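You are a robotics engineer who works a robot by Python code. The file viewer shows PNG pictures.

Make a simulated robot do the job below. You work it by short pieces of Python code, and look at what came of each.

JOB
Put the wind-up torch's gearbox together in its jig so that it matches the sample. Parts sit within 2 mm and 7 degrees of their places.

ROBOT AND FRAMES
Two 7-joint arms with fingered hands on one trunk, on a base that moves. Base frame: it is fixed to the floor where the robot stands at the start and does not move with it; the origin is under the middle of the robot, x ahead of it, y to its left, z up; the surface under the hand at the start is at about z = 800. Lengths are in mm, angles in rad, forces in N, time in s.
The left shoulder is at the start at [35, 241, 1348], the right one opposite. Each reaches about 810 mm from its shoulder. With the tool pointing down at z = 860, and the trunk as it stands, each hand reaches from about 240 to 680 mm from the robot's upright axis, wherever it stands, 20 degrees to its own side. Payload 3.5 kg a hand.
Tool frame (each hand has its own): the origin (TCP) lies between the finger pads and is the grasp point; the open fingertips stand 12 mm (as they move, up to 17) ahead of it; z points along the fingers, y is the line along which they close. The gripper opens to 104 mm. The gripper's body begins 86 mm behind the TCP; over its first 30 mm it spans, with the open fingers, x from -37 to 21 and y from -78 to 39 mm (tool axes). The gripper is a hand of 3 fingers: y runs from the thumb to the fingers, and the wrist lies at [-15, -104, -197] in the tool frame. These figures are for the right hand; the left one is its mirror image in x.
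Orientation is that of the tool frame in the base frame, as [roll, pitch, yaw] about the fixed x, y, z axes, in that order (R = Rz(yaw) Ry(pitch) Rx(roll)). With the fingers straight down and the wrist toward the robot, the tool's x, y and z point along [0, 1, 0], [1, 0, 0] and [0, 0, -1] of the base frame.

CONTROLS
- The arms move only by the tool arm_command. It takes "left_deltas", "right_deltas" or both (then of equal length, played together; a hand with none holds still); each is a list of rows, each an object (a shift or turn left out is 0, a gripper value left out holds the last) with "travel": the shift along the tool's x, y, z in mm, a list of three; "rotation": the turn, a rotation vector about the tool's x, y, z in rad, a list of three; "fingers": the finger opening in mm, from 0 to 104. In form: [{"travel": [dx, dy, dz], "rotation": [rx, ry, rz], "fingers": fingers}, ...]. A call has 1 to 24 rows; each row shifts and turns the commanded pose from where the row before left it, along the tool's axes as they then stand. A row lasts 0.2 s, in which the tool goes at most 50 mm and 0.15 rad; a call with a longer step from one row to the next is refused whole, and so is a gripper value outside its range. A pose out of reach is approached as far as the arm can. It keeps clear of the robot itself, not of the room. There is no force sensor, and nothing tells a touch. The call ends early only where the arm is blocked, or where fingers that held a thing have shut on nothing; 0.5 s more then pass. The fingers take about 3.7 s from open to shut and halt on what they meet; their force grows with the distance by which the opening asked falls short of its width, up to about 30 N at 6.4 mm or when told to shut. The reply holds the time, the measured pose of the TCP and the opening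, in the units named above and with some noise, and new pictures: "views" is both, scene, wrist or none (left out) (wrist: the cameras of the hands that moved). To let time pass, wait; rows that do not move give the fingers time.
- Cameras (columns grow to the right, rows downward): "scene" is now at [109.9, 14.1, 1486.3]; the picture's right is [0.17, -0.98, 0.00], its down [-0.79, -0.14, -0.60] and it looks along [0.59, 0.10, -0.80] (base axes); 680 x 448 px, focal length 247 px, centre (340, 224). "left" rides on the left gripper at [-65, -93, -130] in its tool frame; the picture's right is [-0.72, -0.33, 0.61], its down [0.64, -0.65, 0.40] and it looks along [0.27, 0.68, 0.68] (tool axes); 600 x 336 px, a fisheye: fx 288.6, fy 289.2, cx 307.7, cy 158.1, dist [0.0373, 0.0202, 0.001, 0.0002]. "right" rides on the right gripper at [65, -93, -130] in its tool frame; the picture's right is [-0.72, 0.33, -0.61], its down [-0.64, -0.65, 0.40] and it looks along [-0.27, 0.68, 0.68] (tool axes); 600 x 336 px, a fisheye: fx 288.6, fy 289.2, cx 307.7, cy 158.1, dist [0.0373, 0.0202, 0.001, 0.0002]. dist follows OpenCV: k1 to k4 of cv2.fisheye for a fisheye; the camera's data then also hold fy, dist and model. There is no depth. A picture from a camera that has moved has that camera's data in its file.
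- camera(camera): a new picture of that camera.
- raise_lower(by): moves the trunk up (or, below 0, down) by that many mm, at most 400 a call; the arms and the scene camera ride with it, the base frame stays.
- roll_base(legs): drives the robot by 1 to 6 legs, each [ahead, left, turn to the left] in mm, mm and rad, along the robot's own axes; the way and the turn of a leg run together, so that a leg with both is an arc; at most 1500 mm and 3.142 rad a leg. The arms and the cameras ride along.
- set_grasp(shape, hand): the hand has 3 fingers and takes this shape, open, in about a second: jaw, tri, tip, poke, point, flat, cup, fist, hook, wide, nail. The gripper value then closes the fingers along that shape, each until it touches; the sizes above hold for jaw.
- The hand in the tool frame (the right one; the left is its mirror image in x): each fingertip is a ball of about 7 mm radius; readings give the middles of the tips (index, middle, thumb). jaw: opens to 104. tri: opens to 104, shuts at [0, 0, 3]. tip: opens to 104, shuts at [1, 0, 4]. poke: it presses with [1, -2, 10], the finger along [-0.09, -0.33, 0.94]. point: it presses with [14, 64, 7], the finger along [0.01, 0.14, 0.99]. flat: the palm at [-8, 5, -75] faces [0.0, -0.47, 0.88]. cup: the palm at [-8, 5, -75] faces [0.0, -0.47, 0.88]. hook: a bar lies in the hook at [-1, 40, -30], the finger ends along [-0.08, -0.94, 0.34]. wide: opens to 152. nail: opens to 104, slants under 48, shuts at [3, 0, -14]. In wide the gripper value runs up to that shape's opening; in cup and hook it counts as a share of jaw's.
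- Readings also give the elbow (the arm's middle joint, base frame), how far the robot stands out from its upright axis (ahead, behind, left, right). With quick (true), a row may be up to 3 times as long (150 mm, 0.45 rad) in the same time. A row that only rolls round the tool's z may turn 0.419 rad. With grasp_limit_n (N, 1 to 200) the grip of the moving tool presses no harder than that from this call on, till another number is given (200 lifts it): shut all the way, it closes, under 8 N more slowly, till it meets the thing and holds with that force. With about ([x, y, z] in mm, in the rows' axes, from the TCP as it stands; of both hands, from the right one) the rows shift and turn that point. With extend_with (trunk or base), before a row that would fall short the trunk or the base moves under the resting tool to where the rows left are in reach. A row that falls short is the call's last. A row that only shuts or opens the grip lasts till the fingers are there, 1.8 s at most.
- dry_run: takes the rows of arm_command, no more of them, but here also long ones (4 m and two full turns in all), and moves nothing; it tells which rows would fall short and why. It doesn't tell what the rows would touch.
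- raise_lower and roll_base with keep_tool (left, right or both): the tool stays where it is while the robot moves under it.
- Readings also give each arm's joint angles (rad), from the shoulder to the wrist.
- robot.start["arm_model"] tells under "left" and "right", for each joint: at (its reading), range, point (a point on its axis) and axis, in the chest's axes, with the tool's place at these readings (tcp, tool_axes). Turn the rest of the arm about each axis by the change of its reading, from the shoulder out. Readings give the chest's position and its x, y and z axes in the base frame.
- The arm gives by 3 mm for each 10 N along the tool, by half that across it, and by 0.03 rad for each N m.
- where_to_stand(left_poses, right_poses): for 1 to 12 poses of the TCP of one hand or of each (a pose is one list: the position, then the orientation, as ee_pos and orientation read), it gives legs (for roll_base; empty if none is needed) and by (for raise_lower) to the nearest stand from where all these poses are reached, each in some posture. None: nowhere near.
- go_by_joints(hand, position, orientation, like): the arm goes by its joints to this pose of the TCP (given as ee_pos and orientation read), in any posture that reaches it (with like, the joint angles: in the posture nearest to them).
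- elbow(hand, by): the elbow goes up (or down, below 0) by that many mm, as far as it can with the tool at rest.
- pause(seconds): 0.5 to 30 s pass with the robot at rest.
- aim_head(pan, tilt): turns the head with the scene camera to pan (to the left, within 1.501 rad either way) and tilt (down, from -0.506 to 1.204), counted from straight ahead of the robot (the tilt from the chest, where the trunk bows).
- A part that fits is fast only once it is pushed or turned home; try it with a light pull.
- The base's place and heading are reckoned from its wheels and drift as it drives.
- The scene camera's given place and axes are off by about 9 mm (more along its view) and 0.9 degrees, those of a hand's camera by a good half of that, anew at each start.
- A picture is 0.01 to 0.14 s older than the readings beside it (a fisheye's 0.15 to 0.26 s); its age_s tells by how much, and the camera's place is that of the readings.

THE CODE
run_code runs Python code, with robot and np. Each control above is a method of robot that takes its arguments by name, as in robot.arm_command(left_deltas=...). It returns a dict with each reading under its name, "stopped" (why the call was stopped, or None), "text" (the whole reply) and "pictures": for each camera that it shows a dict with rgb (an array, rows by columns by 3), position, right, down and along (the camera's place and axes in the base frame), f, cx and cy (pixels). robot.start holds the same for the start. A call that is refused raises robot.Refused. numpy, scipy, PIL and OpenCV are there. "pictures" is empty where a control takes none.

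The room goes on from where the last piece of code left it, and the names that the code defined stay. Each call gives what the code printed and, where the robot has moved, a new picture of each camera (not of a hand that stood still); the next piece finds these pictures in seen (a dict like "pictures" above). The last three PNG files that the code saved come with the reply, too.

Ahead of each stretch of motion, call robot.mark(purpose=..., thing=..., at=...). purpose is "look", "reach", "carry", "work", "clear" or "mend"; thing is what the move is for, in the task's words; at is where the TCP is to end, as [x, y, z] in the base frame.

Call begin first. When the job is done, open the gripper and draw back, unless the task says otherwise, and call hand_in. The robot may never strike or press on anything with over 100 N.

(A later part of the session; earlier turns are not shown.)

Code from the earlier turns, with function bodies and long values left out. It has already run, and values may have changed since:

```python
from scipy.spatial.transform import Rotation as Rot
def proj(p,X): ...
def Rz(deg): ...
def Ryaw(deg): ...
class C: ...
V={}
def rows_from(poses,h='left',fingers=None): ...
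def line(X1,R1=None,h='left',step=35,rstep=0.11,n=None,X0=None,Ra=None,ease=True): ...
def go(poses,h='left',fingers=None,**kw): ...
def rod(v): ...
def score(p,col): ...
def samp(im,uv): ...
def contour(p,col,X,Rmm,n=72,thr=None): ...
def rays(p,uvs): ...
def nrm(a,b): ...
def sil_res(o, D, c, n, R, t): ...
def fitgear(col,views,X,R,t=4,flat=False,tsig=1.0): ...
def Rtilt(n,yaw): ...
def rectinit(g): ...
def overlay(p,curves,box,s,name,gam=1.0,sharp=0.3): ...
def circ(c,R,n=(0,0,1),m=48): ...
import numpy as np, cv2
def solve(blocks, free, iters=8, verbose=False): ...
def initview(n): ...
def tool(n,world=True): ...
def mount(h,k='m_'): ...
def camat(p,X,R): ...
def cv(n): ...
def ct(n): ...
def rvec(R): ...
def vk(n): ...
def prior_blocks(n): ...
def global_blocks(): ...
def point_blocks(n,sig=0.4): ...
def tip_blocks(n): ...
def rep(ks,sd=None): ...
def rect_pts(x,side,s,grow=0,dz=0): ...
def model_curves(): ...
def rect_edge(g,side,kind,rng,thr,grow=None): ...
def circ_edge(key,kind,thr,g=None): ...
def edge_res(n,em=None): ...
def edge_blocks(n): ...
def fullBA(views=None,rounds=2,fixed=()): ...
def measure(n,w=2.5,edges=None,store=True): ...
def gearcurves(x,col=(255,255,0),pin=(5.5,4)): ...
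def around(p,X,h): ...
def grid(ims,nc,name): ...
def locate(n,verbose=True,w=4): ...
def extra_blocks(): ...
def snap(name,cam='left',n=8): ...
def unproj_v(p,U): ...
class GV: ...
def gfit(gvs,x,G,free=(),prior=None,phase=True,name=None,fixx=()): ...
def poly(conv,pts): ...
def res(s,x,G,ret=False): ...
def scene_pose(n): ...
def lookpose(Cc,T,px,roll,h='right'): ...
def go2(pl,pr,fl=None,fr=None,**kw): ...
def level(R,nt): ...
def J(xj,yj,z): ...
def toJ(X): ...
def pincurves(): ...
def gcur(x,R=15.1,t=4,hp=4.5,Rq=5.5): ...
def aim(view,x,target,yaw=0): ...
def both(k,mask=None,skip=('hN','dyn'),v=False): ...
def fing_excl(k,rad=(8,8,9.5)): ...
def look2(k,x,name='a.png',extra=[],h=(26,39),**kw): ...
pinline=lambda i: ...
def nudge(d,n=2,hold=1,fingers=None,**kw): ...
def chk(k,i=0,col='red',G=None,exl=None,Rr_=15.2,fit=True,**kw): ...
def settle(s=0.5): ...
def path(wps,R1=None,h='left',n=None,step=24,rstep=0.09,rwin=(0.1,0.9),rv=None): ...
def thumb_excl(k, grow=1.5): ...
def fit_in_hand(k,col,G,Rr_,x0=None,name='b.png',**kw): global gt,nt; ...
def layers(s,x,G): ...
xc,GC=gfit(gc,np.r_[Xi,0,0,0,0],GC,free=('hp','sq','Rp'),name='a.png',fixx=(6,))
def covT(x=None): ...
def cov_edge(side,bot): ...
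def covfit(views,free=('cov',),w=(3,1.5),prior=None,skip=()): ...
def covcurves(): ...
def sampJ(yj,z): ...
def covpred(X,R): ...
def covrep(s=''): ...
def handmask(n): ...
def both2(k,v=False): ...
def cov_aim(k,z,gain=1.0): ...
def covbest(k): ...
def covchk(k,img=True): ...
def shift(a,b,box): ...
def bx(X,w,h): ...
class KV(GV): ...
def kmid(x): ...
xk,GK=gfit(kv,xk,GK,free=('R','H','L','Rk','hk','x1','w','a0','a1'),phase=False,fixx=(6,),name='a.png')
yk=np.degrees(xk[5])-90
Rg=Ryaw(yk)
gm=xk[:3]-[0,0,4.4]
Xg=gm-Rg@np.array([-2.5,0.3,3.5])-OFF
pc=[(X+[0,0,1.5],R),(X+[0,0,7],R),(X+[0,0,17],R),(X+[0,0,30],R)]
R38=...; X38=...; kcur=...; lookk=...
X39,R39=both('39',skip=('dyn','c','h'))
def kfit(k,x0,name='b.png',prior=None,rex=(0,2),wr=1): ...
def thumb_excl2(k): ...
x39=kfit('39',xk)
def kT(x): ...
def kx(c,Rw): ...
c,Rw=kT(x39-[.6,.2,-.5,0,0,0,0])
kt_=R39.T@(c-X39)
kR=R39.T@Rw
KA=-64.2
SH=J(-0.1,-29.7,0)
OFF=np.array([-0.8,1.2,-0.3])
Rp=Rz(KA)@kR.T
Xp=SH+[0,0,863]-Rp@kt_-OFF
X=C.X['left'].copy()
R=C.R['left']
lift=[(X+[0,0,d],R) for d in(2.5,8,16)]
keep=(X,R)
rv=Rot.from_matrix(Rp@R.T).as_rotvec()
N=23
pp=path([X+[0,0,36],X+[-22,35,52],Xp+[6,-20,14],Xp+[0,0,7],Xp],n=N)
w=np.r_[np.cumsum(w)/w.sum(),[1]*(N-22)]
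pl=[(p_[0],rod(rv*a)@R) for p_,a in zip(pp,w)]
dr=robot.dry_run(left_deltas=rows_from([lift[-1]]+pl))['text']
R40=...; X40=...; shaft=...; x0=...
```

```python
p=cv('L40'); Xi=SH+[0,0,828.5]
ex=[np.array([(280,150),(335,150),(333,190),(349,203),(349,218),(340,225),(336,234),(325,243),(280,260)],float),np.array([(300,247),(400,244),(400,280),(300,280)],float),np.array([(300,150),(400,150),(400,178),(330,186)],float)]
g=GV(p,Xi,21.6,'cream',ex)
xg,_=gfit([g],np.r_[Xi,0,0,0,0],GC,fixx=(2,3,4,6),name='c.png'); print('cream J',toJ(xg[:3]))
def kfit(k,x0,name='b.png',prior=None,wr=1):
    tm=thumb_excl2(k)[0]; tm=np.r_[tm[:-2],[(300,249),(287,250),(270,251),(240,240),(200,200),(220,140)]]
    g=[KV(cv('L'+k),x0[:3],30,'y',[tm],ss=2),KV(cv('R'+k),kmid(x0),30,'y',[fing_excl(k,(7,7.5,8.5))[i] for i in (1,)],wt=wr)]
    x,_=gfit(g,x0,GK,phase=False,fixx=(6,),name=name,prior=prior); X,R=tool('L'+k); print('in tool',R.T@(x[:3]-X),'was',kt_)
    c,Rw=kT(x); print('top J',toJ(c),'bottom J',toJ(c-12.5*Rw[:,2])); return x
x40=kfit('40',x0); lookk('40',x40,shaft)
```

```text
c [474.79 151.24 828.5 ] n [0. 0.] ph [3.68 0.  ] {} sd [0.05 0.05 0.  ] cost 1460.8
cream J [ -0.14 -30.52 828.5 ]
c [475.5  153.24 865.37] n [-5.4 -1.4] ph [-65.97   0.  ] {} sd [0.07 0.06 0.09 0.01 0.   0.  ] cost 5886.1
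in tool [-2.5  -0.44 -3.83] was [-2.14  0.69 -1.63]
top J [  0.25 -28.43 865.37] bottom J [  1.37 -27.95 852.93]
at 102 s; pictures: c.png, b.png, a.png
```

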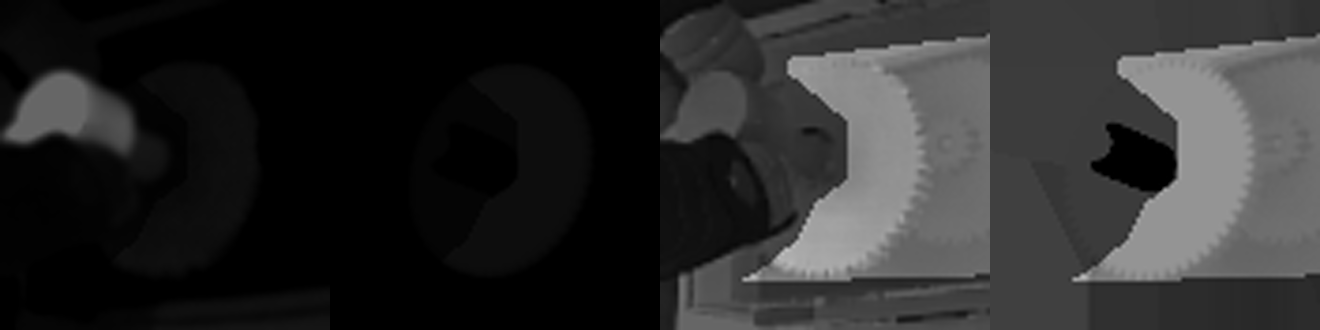

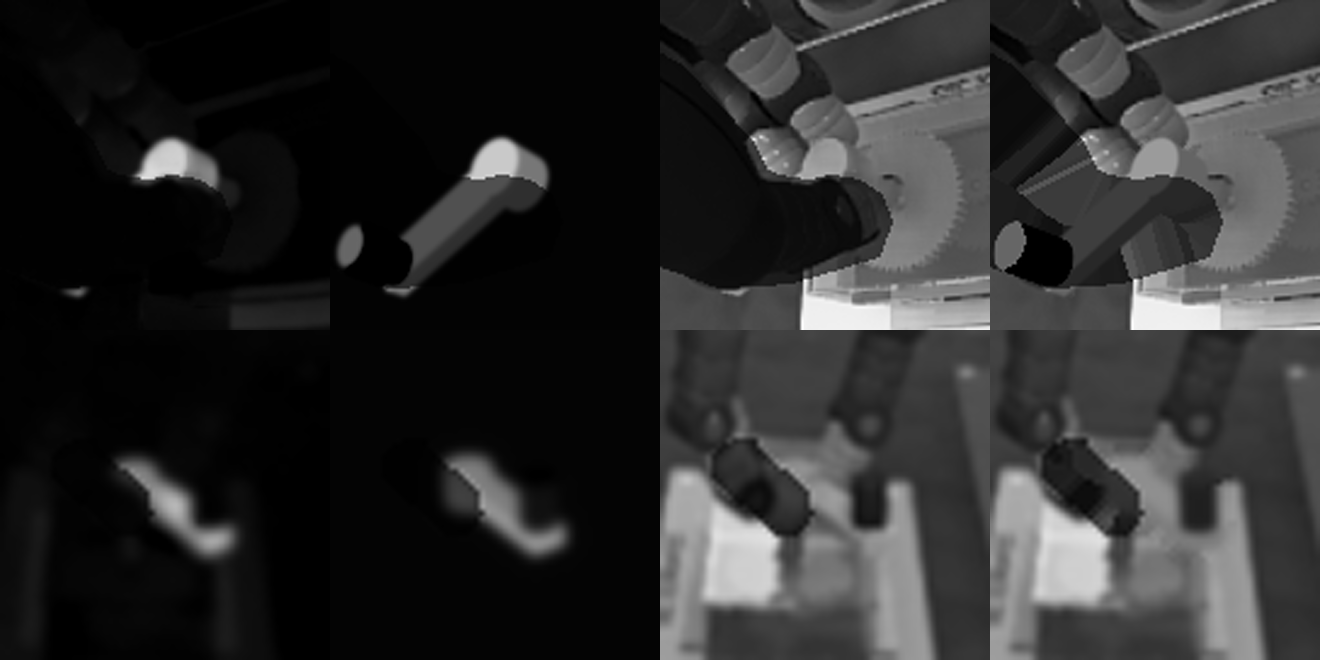

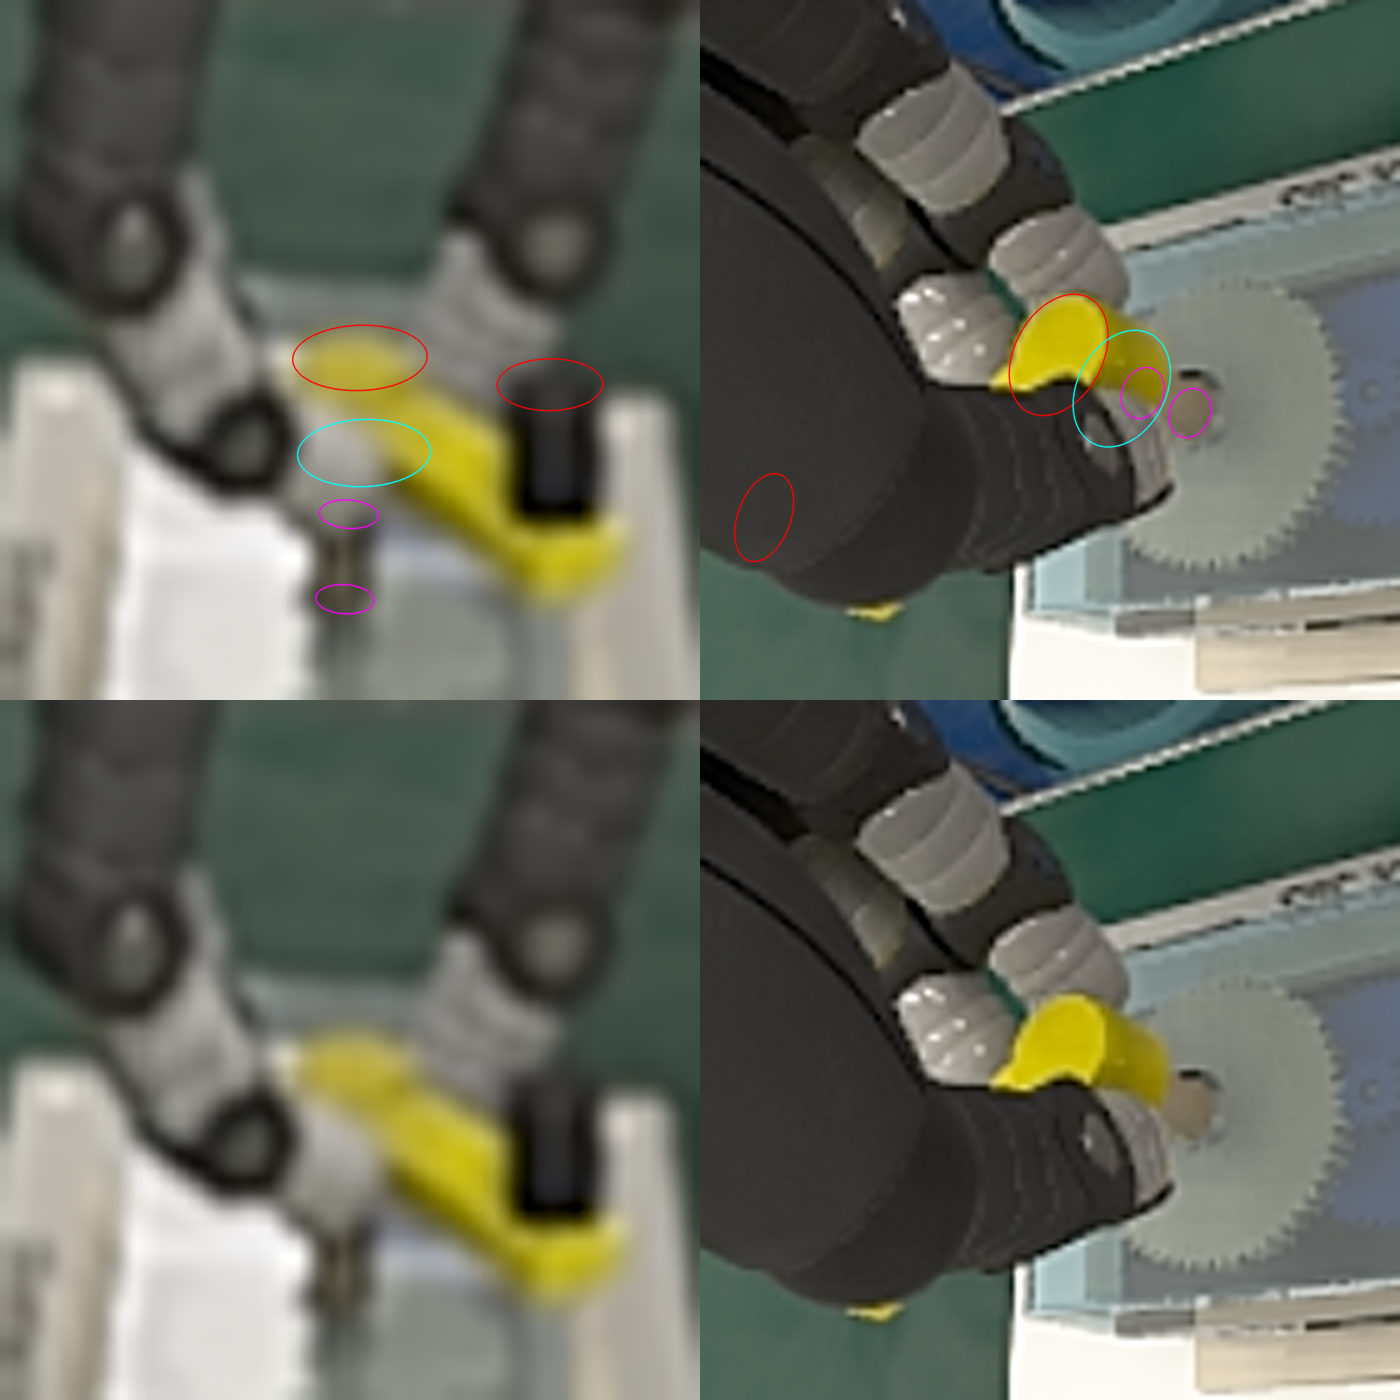

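```python
def kfitL(k,x0,zt,tsig=.2):
    X,R=tool('L'+k); tm=thumb_excl2(k)[0]; tm=np.r_[tm[:-2],[(300,249),(287,250),(270,251),(240,240),(200,200),(220,140)]]
    g=[KV(cv('L'+k),x0[:3],30,'y',[tm],ss=3)]
    x,_=gfit(g,x0,GK,phase=False,fixx=(6,),prior=lambda y:np.r_[[((R.T@(y[:3]-X))[2]-zt)*10]*30,y[3:5]/tsig]); c,Rw=kT(x)
    print('  in tool top',R.T@(c-X),'bottom',R.T@(c-12.5*Rw[:,2]-X),'n',np.degrees(R.T@Rw[:,2])[:2]); return x
a38=kfitL('38',xk,(R38.T@(xk[:3]-X38))[2]); print('   true',R38.T@(xk[:3]-X38))
a39=kfitL('39',x39,-1.2); a40=kfitL('40',x0,-1.5); b40=kfitL('40',x0,-2.8)
ims=[]
for k,x in(('39',a39),('40',a40)):
    ims+=[overlay(cv('L'+k),[(c[0],c[1],1) for c in kcur(x)[:2]],(292,182,347,222),13,None,1.2,.5),overlay(cv('L'+k),[],(292,182,347,222),13,None,1.2,.5)]
grid(ims,2,'a.png')
grid([overlay(cv('R40'),kcur(x)+shaft,around(cv('R40'),kmid(x),20),16,None,.85,1) for x in(a40,b40)],2,'b.png')
```

```text
c [563.56 -28.49 824.28] n [2.4 0.3] ph [80.22  0.  ] {} sd [0.02 0.02 0.02 0.   0.   0.  ] cost 2525.2
  in tool top [-2.5   0.56 -0.23] bottom [-2.64  0.02 12.26] n [0.66 2.47]
   true [-2.55  0.18 -0.23]
c [564.26 -28.05 824.28] n [0.8 1.6] ph [83.71  0.  ] {} sd [0.05 0.03 0.02 0.01 0.   0.  ] cost 1607.5
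  in tool top [-1.94  1.23 -1.21] bottom [-2.32  1.07 11.29] n [1.73 0.7 ]
c [474.22 151.51 863.07] n [-4.1 -2. ] ph [-65.87   0.  ] {} sd [0.04 0.03 0.02 0.01 0.   0.  ] cost 4978.8
  in tool top [-1.39  1.36 -1.5 ] bottom [-1.91  0.44 10.95] n [2.38 4.24]
c [475.   152.41 864.35] n [-4.  -2.5] ph [-66.63   0.  ] {} sd [0.04 0.03 0.02 0.01 0.   0.  ] cost 4976.0
  in tool top [-1.93  0.32 -2.8 ] bottom [-2.57 -0.64  9.65] n [2.94 4.38]
at 102 s; pictures: a.png, b.png
```

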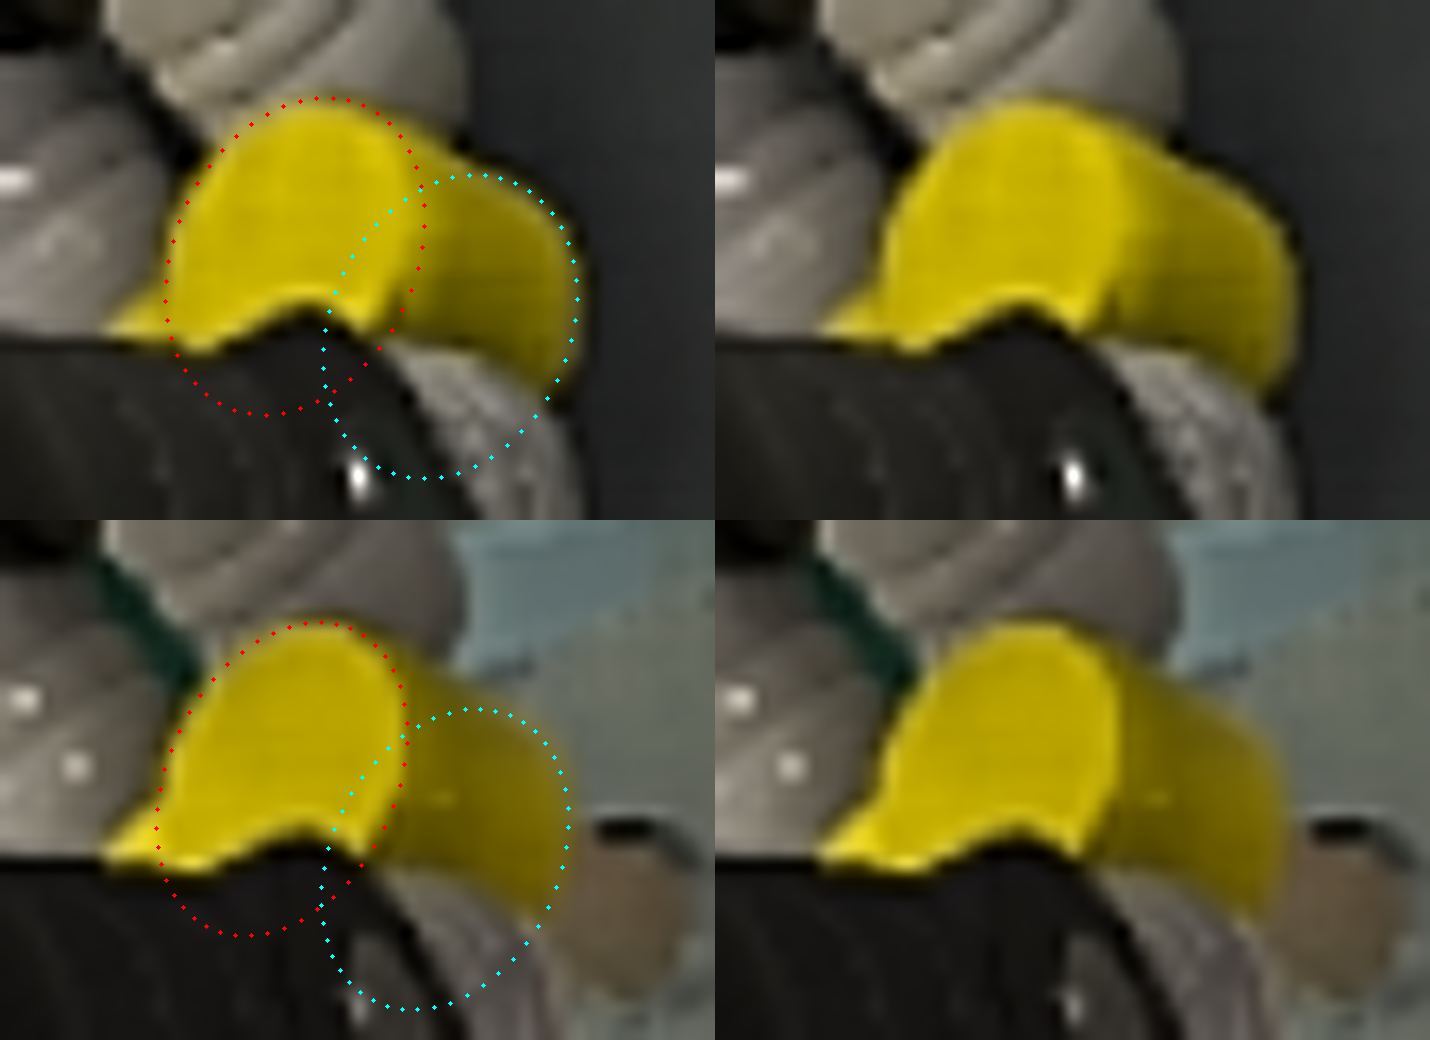

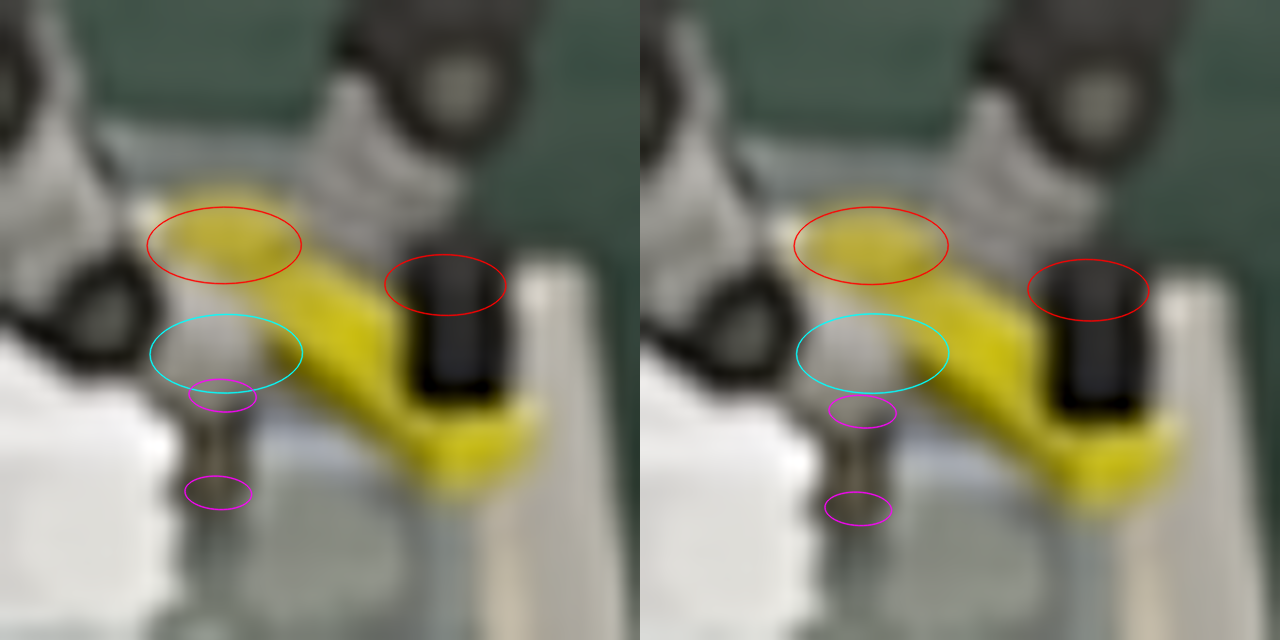

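```python
p=cv('L40'); snap('t',n=24); p['rgbf']=V['t']['rgbf']
cu=[(circ(SH+[0,0,834.4],3.6,m=24),(255,0,255),1),(circ(SH+[0,0,834.4],4.6,m=24),(0,255,255),1),(circ(SH+[0,0,828.6],21.5,m=104),(255,0,0),1),(J(-.1,-4.1,829),(255,0,0)),(J(-.1,17.5,824.5),(0,0,255))]
grid([overlay(p,cu,(322,178,394,250),10,None,1,.5),overlay(p,cu,(328,198,358,228),24,None,1,.5),overlay(p,[],(322,178,394,250),10,None,1,.5),overlay(p,[],(328,198,358,228),24,None,1,.5)],2,'a.png')
```

```text
at 102 s; pictures: a.png
```

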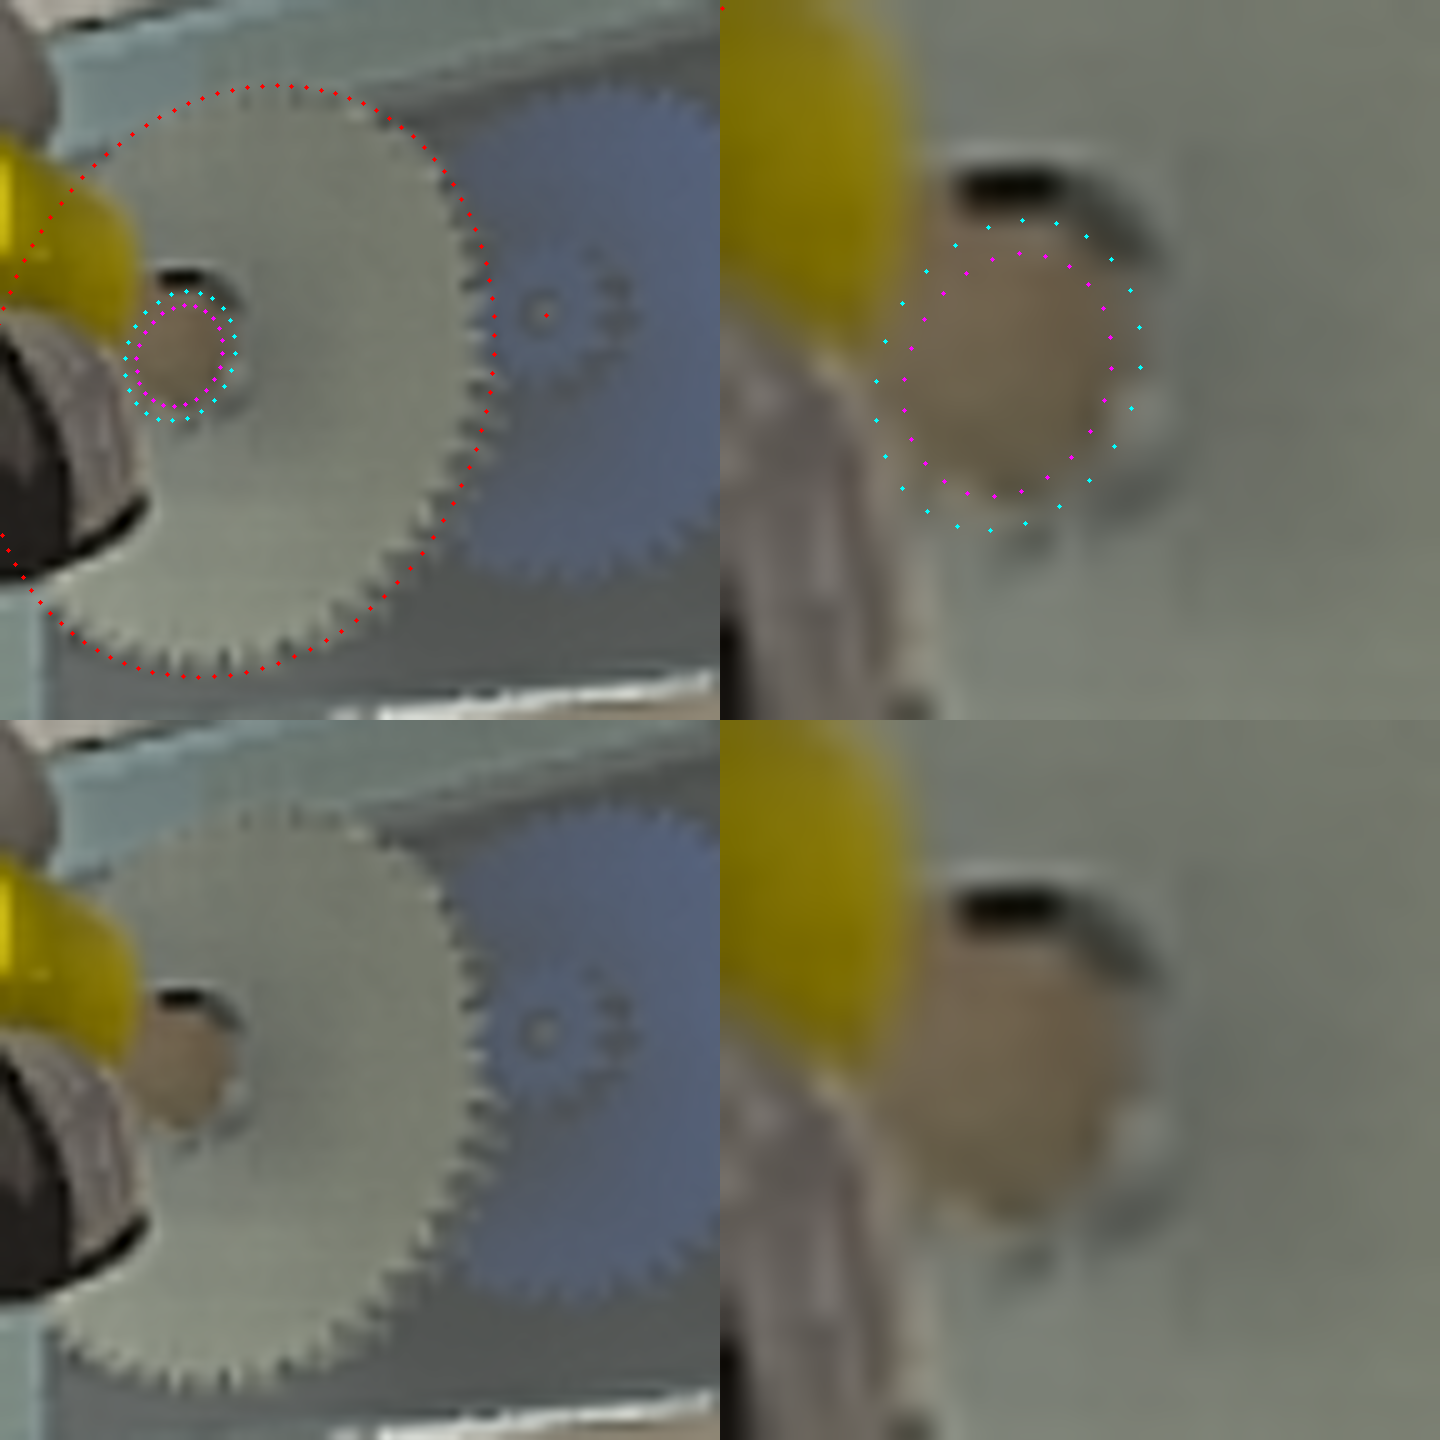

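```python
SH=J(-0.15,-30.0,0); shaft=[(circ(SH+[0,0,845.7],3.5),(255,0,255)),(circ(SH+[0,0,834.4],3.5),(255,0,255))]
xe=np.r_[475.15,152.35,864.1,np.radians([-2,-1.5,-66.3]),0]
c,Rw=kT(xe); kt_=R40.T@(c-X40); kR=R40.T@Rw
def k_aim(k,z):
    X,R=tool('L'+k); D=Rz(KA)@(R@kR).T; Xn=SH+[0,0,z]-D@R@kt_; return Xn-(X-V['L'+k]['cmdX']),D@V['L'+k]['cmdR']
def kchk(k,img=True):
    X,R=both(k,skip=('dyn','c','h')); x=kx(X+R@kt_,R@kR); print('pred',x[:3]-SH,np.degrees(x[3:6]))
    if img: lookk(k,x,shaft)
    return X,R,x
Xn,Rn=k_aim('40',859.3)
robot.mark(purpose='carry',thing='crank',at=(Xn-[0,0,5]).tolist())
r=go(line(Xn,Rn,n=3)); settle()
X41,R41,x41=kchk('41',False); a=kfitL('41',x41,-2.55)
```

```text
t 103.1 stop None pos [475.8, 149.1, 857.3] cmd [476.86 148.38 856.97] d [-1.06  0.72  0.33] rot err deg [-0.09 -0.01  0.09] w 10.9 tips [[-6.0, 12.2, 3.6], [10.9, 10.7, 2.9], [0.2, -12.2, 3.6]] q [0.901, 0.415, -1.358, 1.1, 1.641, -1.524, -2.189]
TCP [476.24 149.8  856.94] off cmd [-0.61  1.42 -0.03] rot [-0.12  0.03  0.09] Rcam [ 399.92 -289.9  1085.07]
pred [  0.54  -0.18 859.39] [ -0.1    0.18 -64.21]
c [475.05 151.43 859.41] n [-1.8 -0.6] ph [-63.98   0.  ] {} sd [0.04 0.03 0.02 0.01 0.   0.  ] cost 5011.1
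  in tool top [-1.84  0.58 -2.55] bottom [-2.45 -0.29  9.91] n [2.8  3.98]
at 104 s; pictures: scene, left
```

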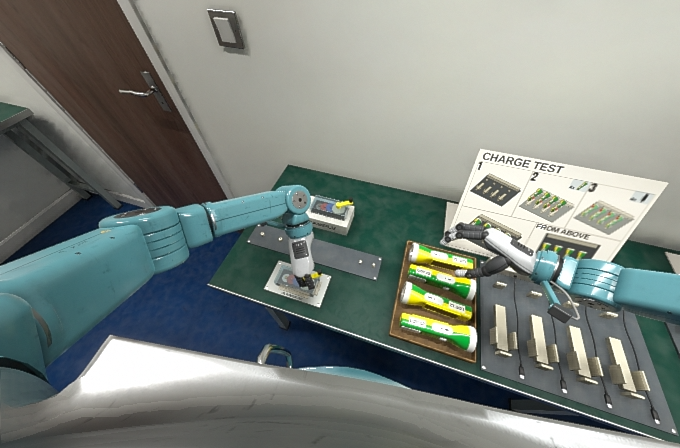

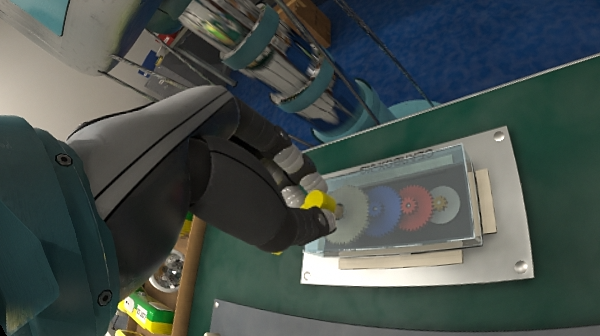

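```python
X=C.X['left']+[-0.45,0.25,0];R=C.R['left']
r=go([(X-[0,0,d],R) for d in (.6,1.8,3.4,5.2)]); settle()
X42,R42,x42=kchk('42'); a=kfitL('42',x42,-2.55)
```

```text
t 104.7 stop None pos [475.5, 150.8, 851.9] cmd [476.41 148.63 851.77] d [-0.91  2.17  0.13] rot err deg [-0.09 -0.01  0.09] w 10.9 tips [[-6.0, 12.2, 3.6], [10.9, 10.7, 2.9], [0.2, -12.2, 3.6]] q [0.894, 0.408, -1.36, 1.082, 1.635, -1.518, -2.201]
TCP [475.34 149.93 851.84] off cmd [-1.06  1.31  0.07] rot [-0.12  0.03  0.07] Rcam [ 399.75 -289.91 1084.84]
pred [ -0.36  -0.05 854.29] [ -0.09   0.18 -64.23]
c [474.22 151.63 854.32] n [-1.7 -0.7] ph [-64.13   0.  ] {} sd [0.04 0.03 0.02 0.01 0.   0.  ] cost 4954.5
  in tool top [-1.87  0.5  -2.56] bottom [-2.49 -0.36  9.9 ] n [2.86 3.95]
at 105 s; pictures: scene, left, a.png
```

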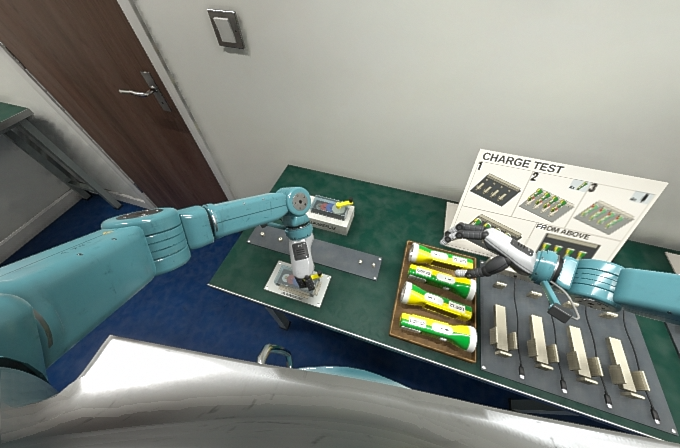

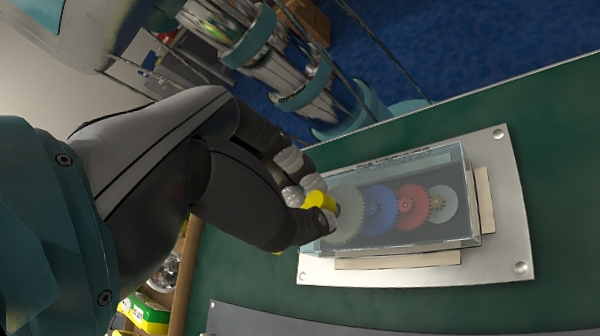

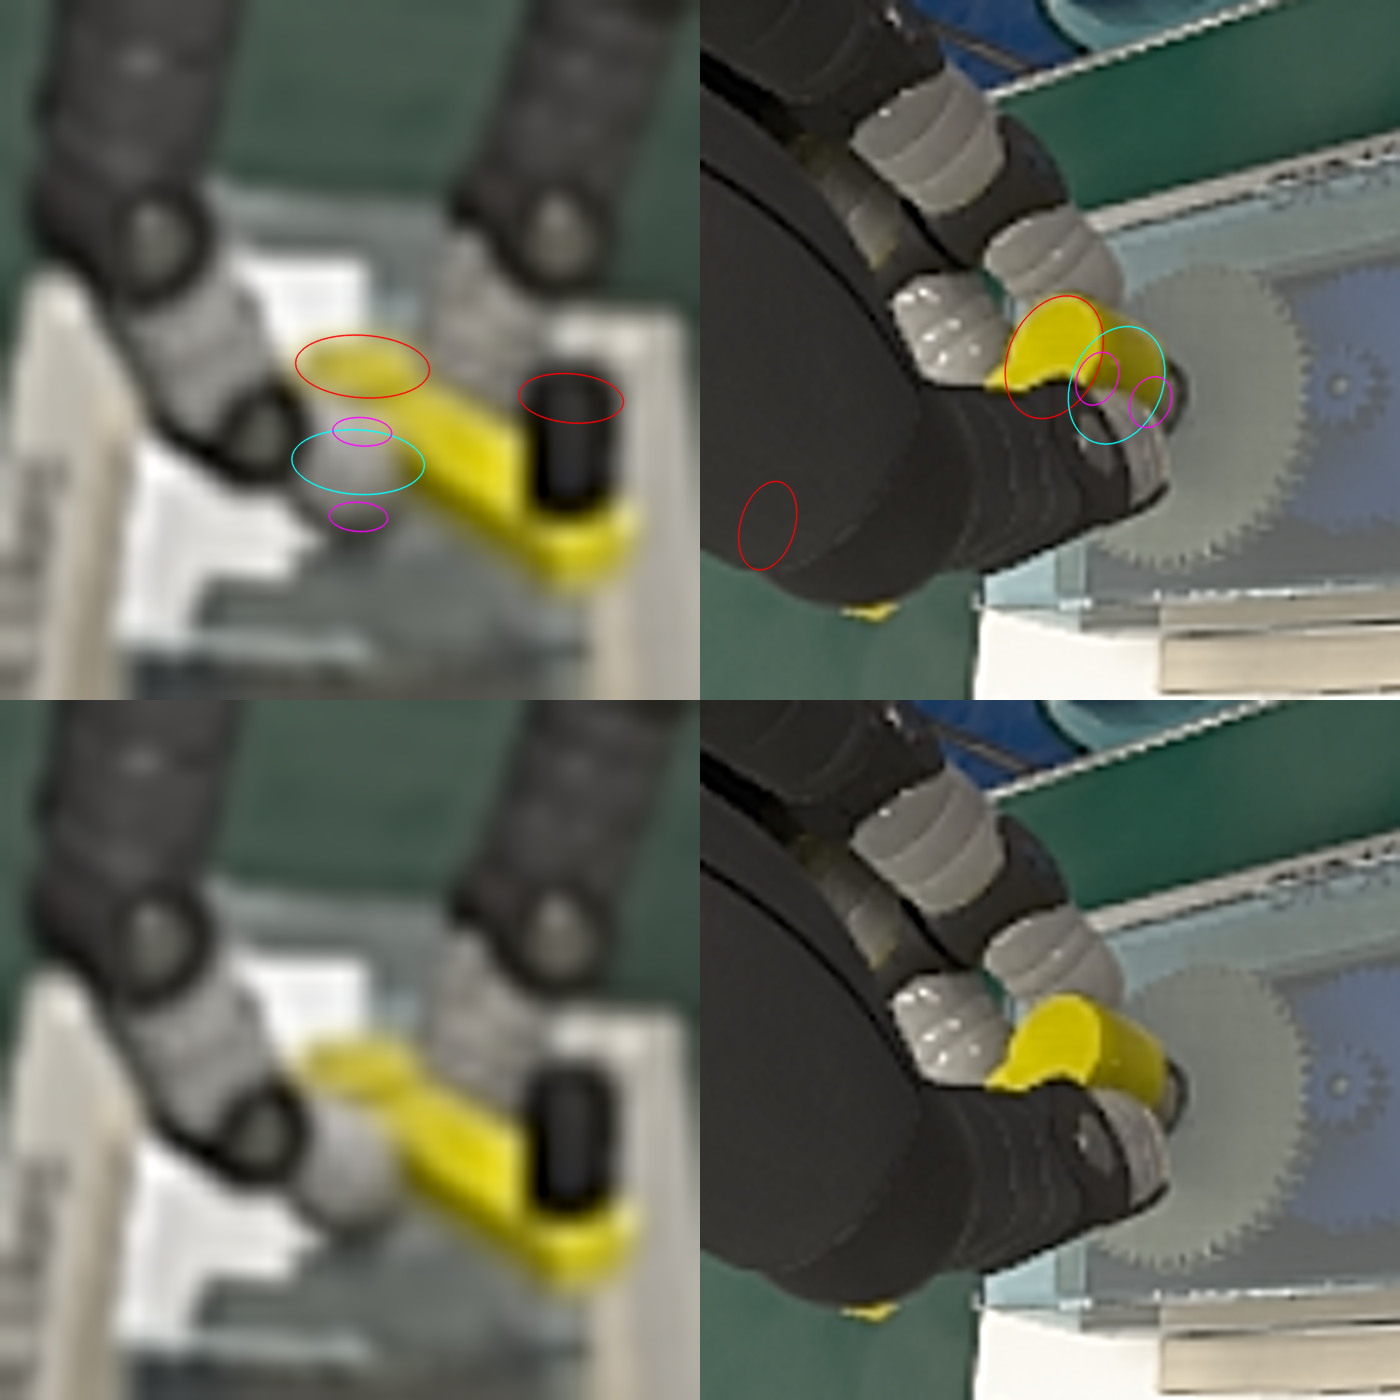

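```python
import inspect
print(C.X['left'], C.R['left'])
print(SH, KA, kt_, kcur)
from PIL import Image
r=robot.camera(camera='left'); Image.fromarray(r['pictures']['left']['rgb']).resize((1200,672),Image.LANCZOS).save('l.png')
r=robot.camera(camera='right'); Image.fromarray(r['pictures']['right']['rgb']).resize((1200,672),Image.LANCZOS).save('r.png')
```

```text
[476.41 148.63 851.77] [[ 0.38 -0.93 -0.01]
 [-0.93 -0.37 -0.06]
 [ 0.05  0.04 -1.  ]]
[474.87 151.75   0.  ] -64.2 [-1.83  0.2  -2.54] <function kcur at 0x7fbd3f50d940>
at 105 s; pictures: l.png, r.png
```

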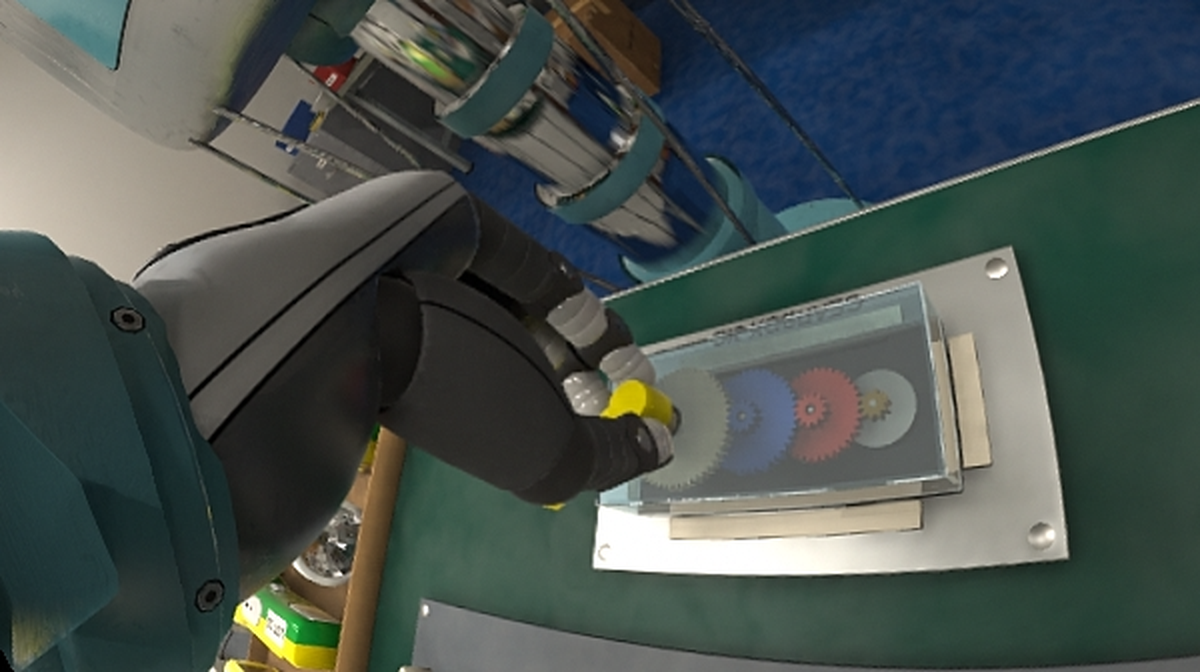

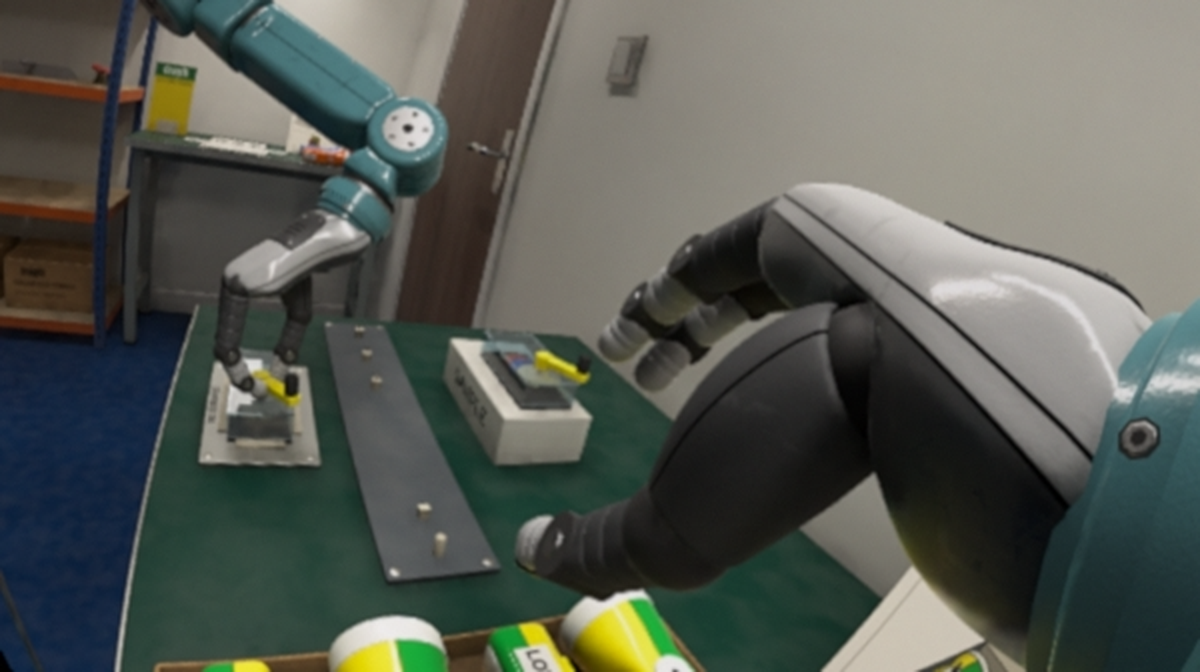

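```python
robot.mark(purpose='work',thing='crank',at=[476.7,148.65,846.4])
nudge([0.3,0.03,-5.4],n=4,hold=0)
settle()
X,R,x=kchk('43')
x43=kfit('43',x)
print(x43[:3],np.degrees(x43[3:6]))
```

```text
t 106.3 stop None pos [474.9, 150.7, 848.2] cmd [476.71 148.66 846.37] d [-1.81  2.04  1.83] rot err deg [-0.09 -0.01  0.09] w 10.4 tips [[-6.0, 12.2, 3.6], [10.9, 10.7, 2.9], [0.2, -12.2, 3.6]] q [0.89, 0.398, -1.36, 1.061, 1.632, -1.513, -2.213]
TCP [475.45 149.73 847.5 ] off cmd [-1.26  1.08  1.14] rot [-0.11  0.02  0.06] Rcam [ 399.72 -289.95 1084.81]
pred [ -0.25  -0.24 849.95] [ -0.11   0.16 -64.24]
c [474.48 152.48 850.56] n [-4.3  0.2] ph [-63.36   0.  ] {} sd [0.08 0.08 0.1  0.01 0.   0.  ] cost 6446.8
in tool [-2.76 -0.02 -3.2 ] was [-1.83  0.2  -2.54]
top J [ -0.64 -29.33 850.56] bottom J [  0.3  -29.24 838.1 ]
[474.48 152.48 850.56] [ -4.34   0.22 -63.36]
at 107 s; pictures: scene, left, a.png, b.png
```

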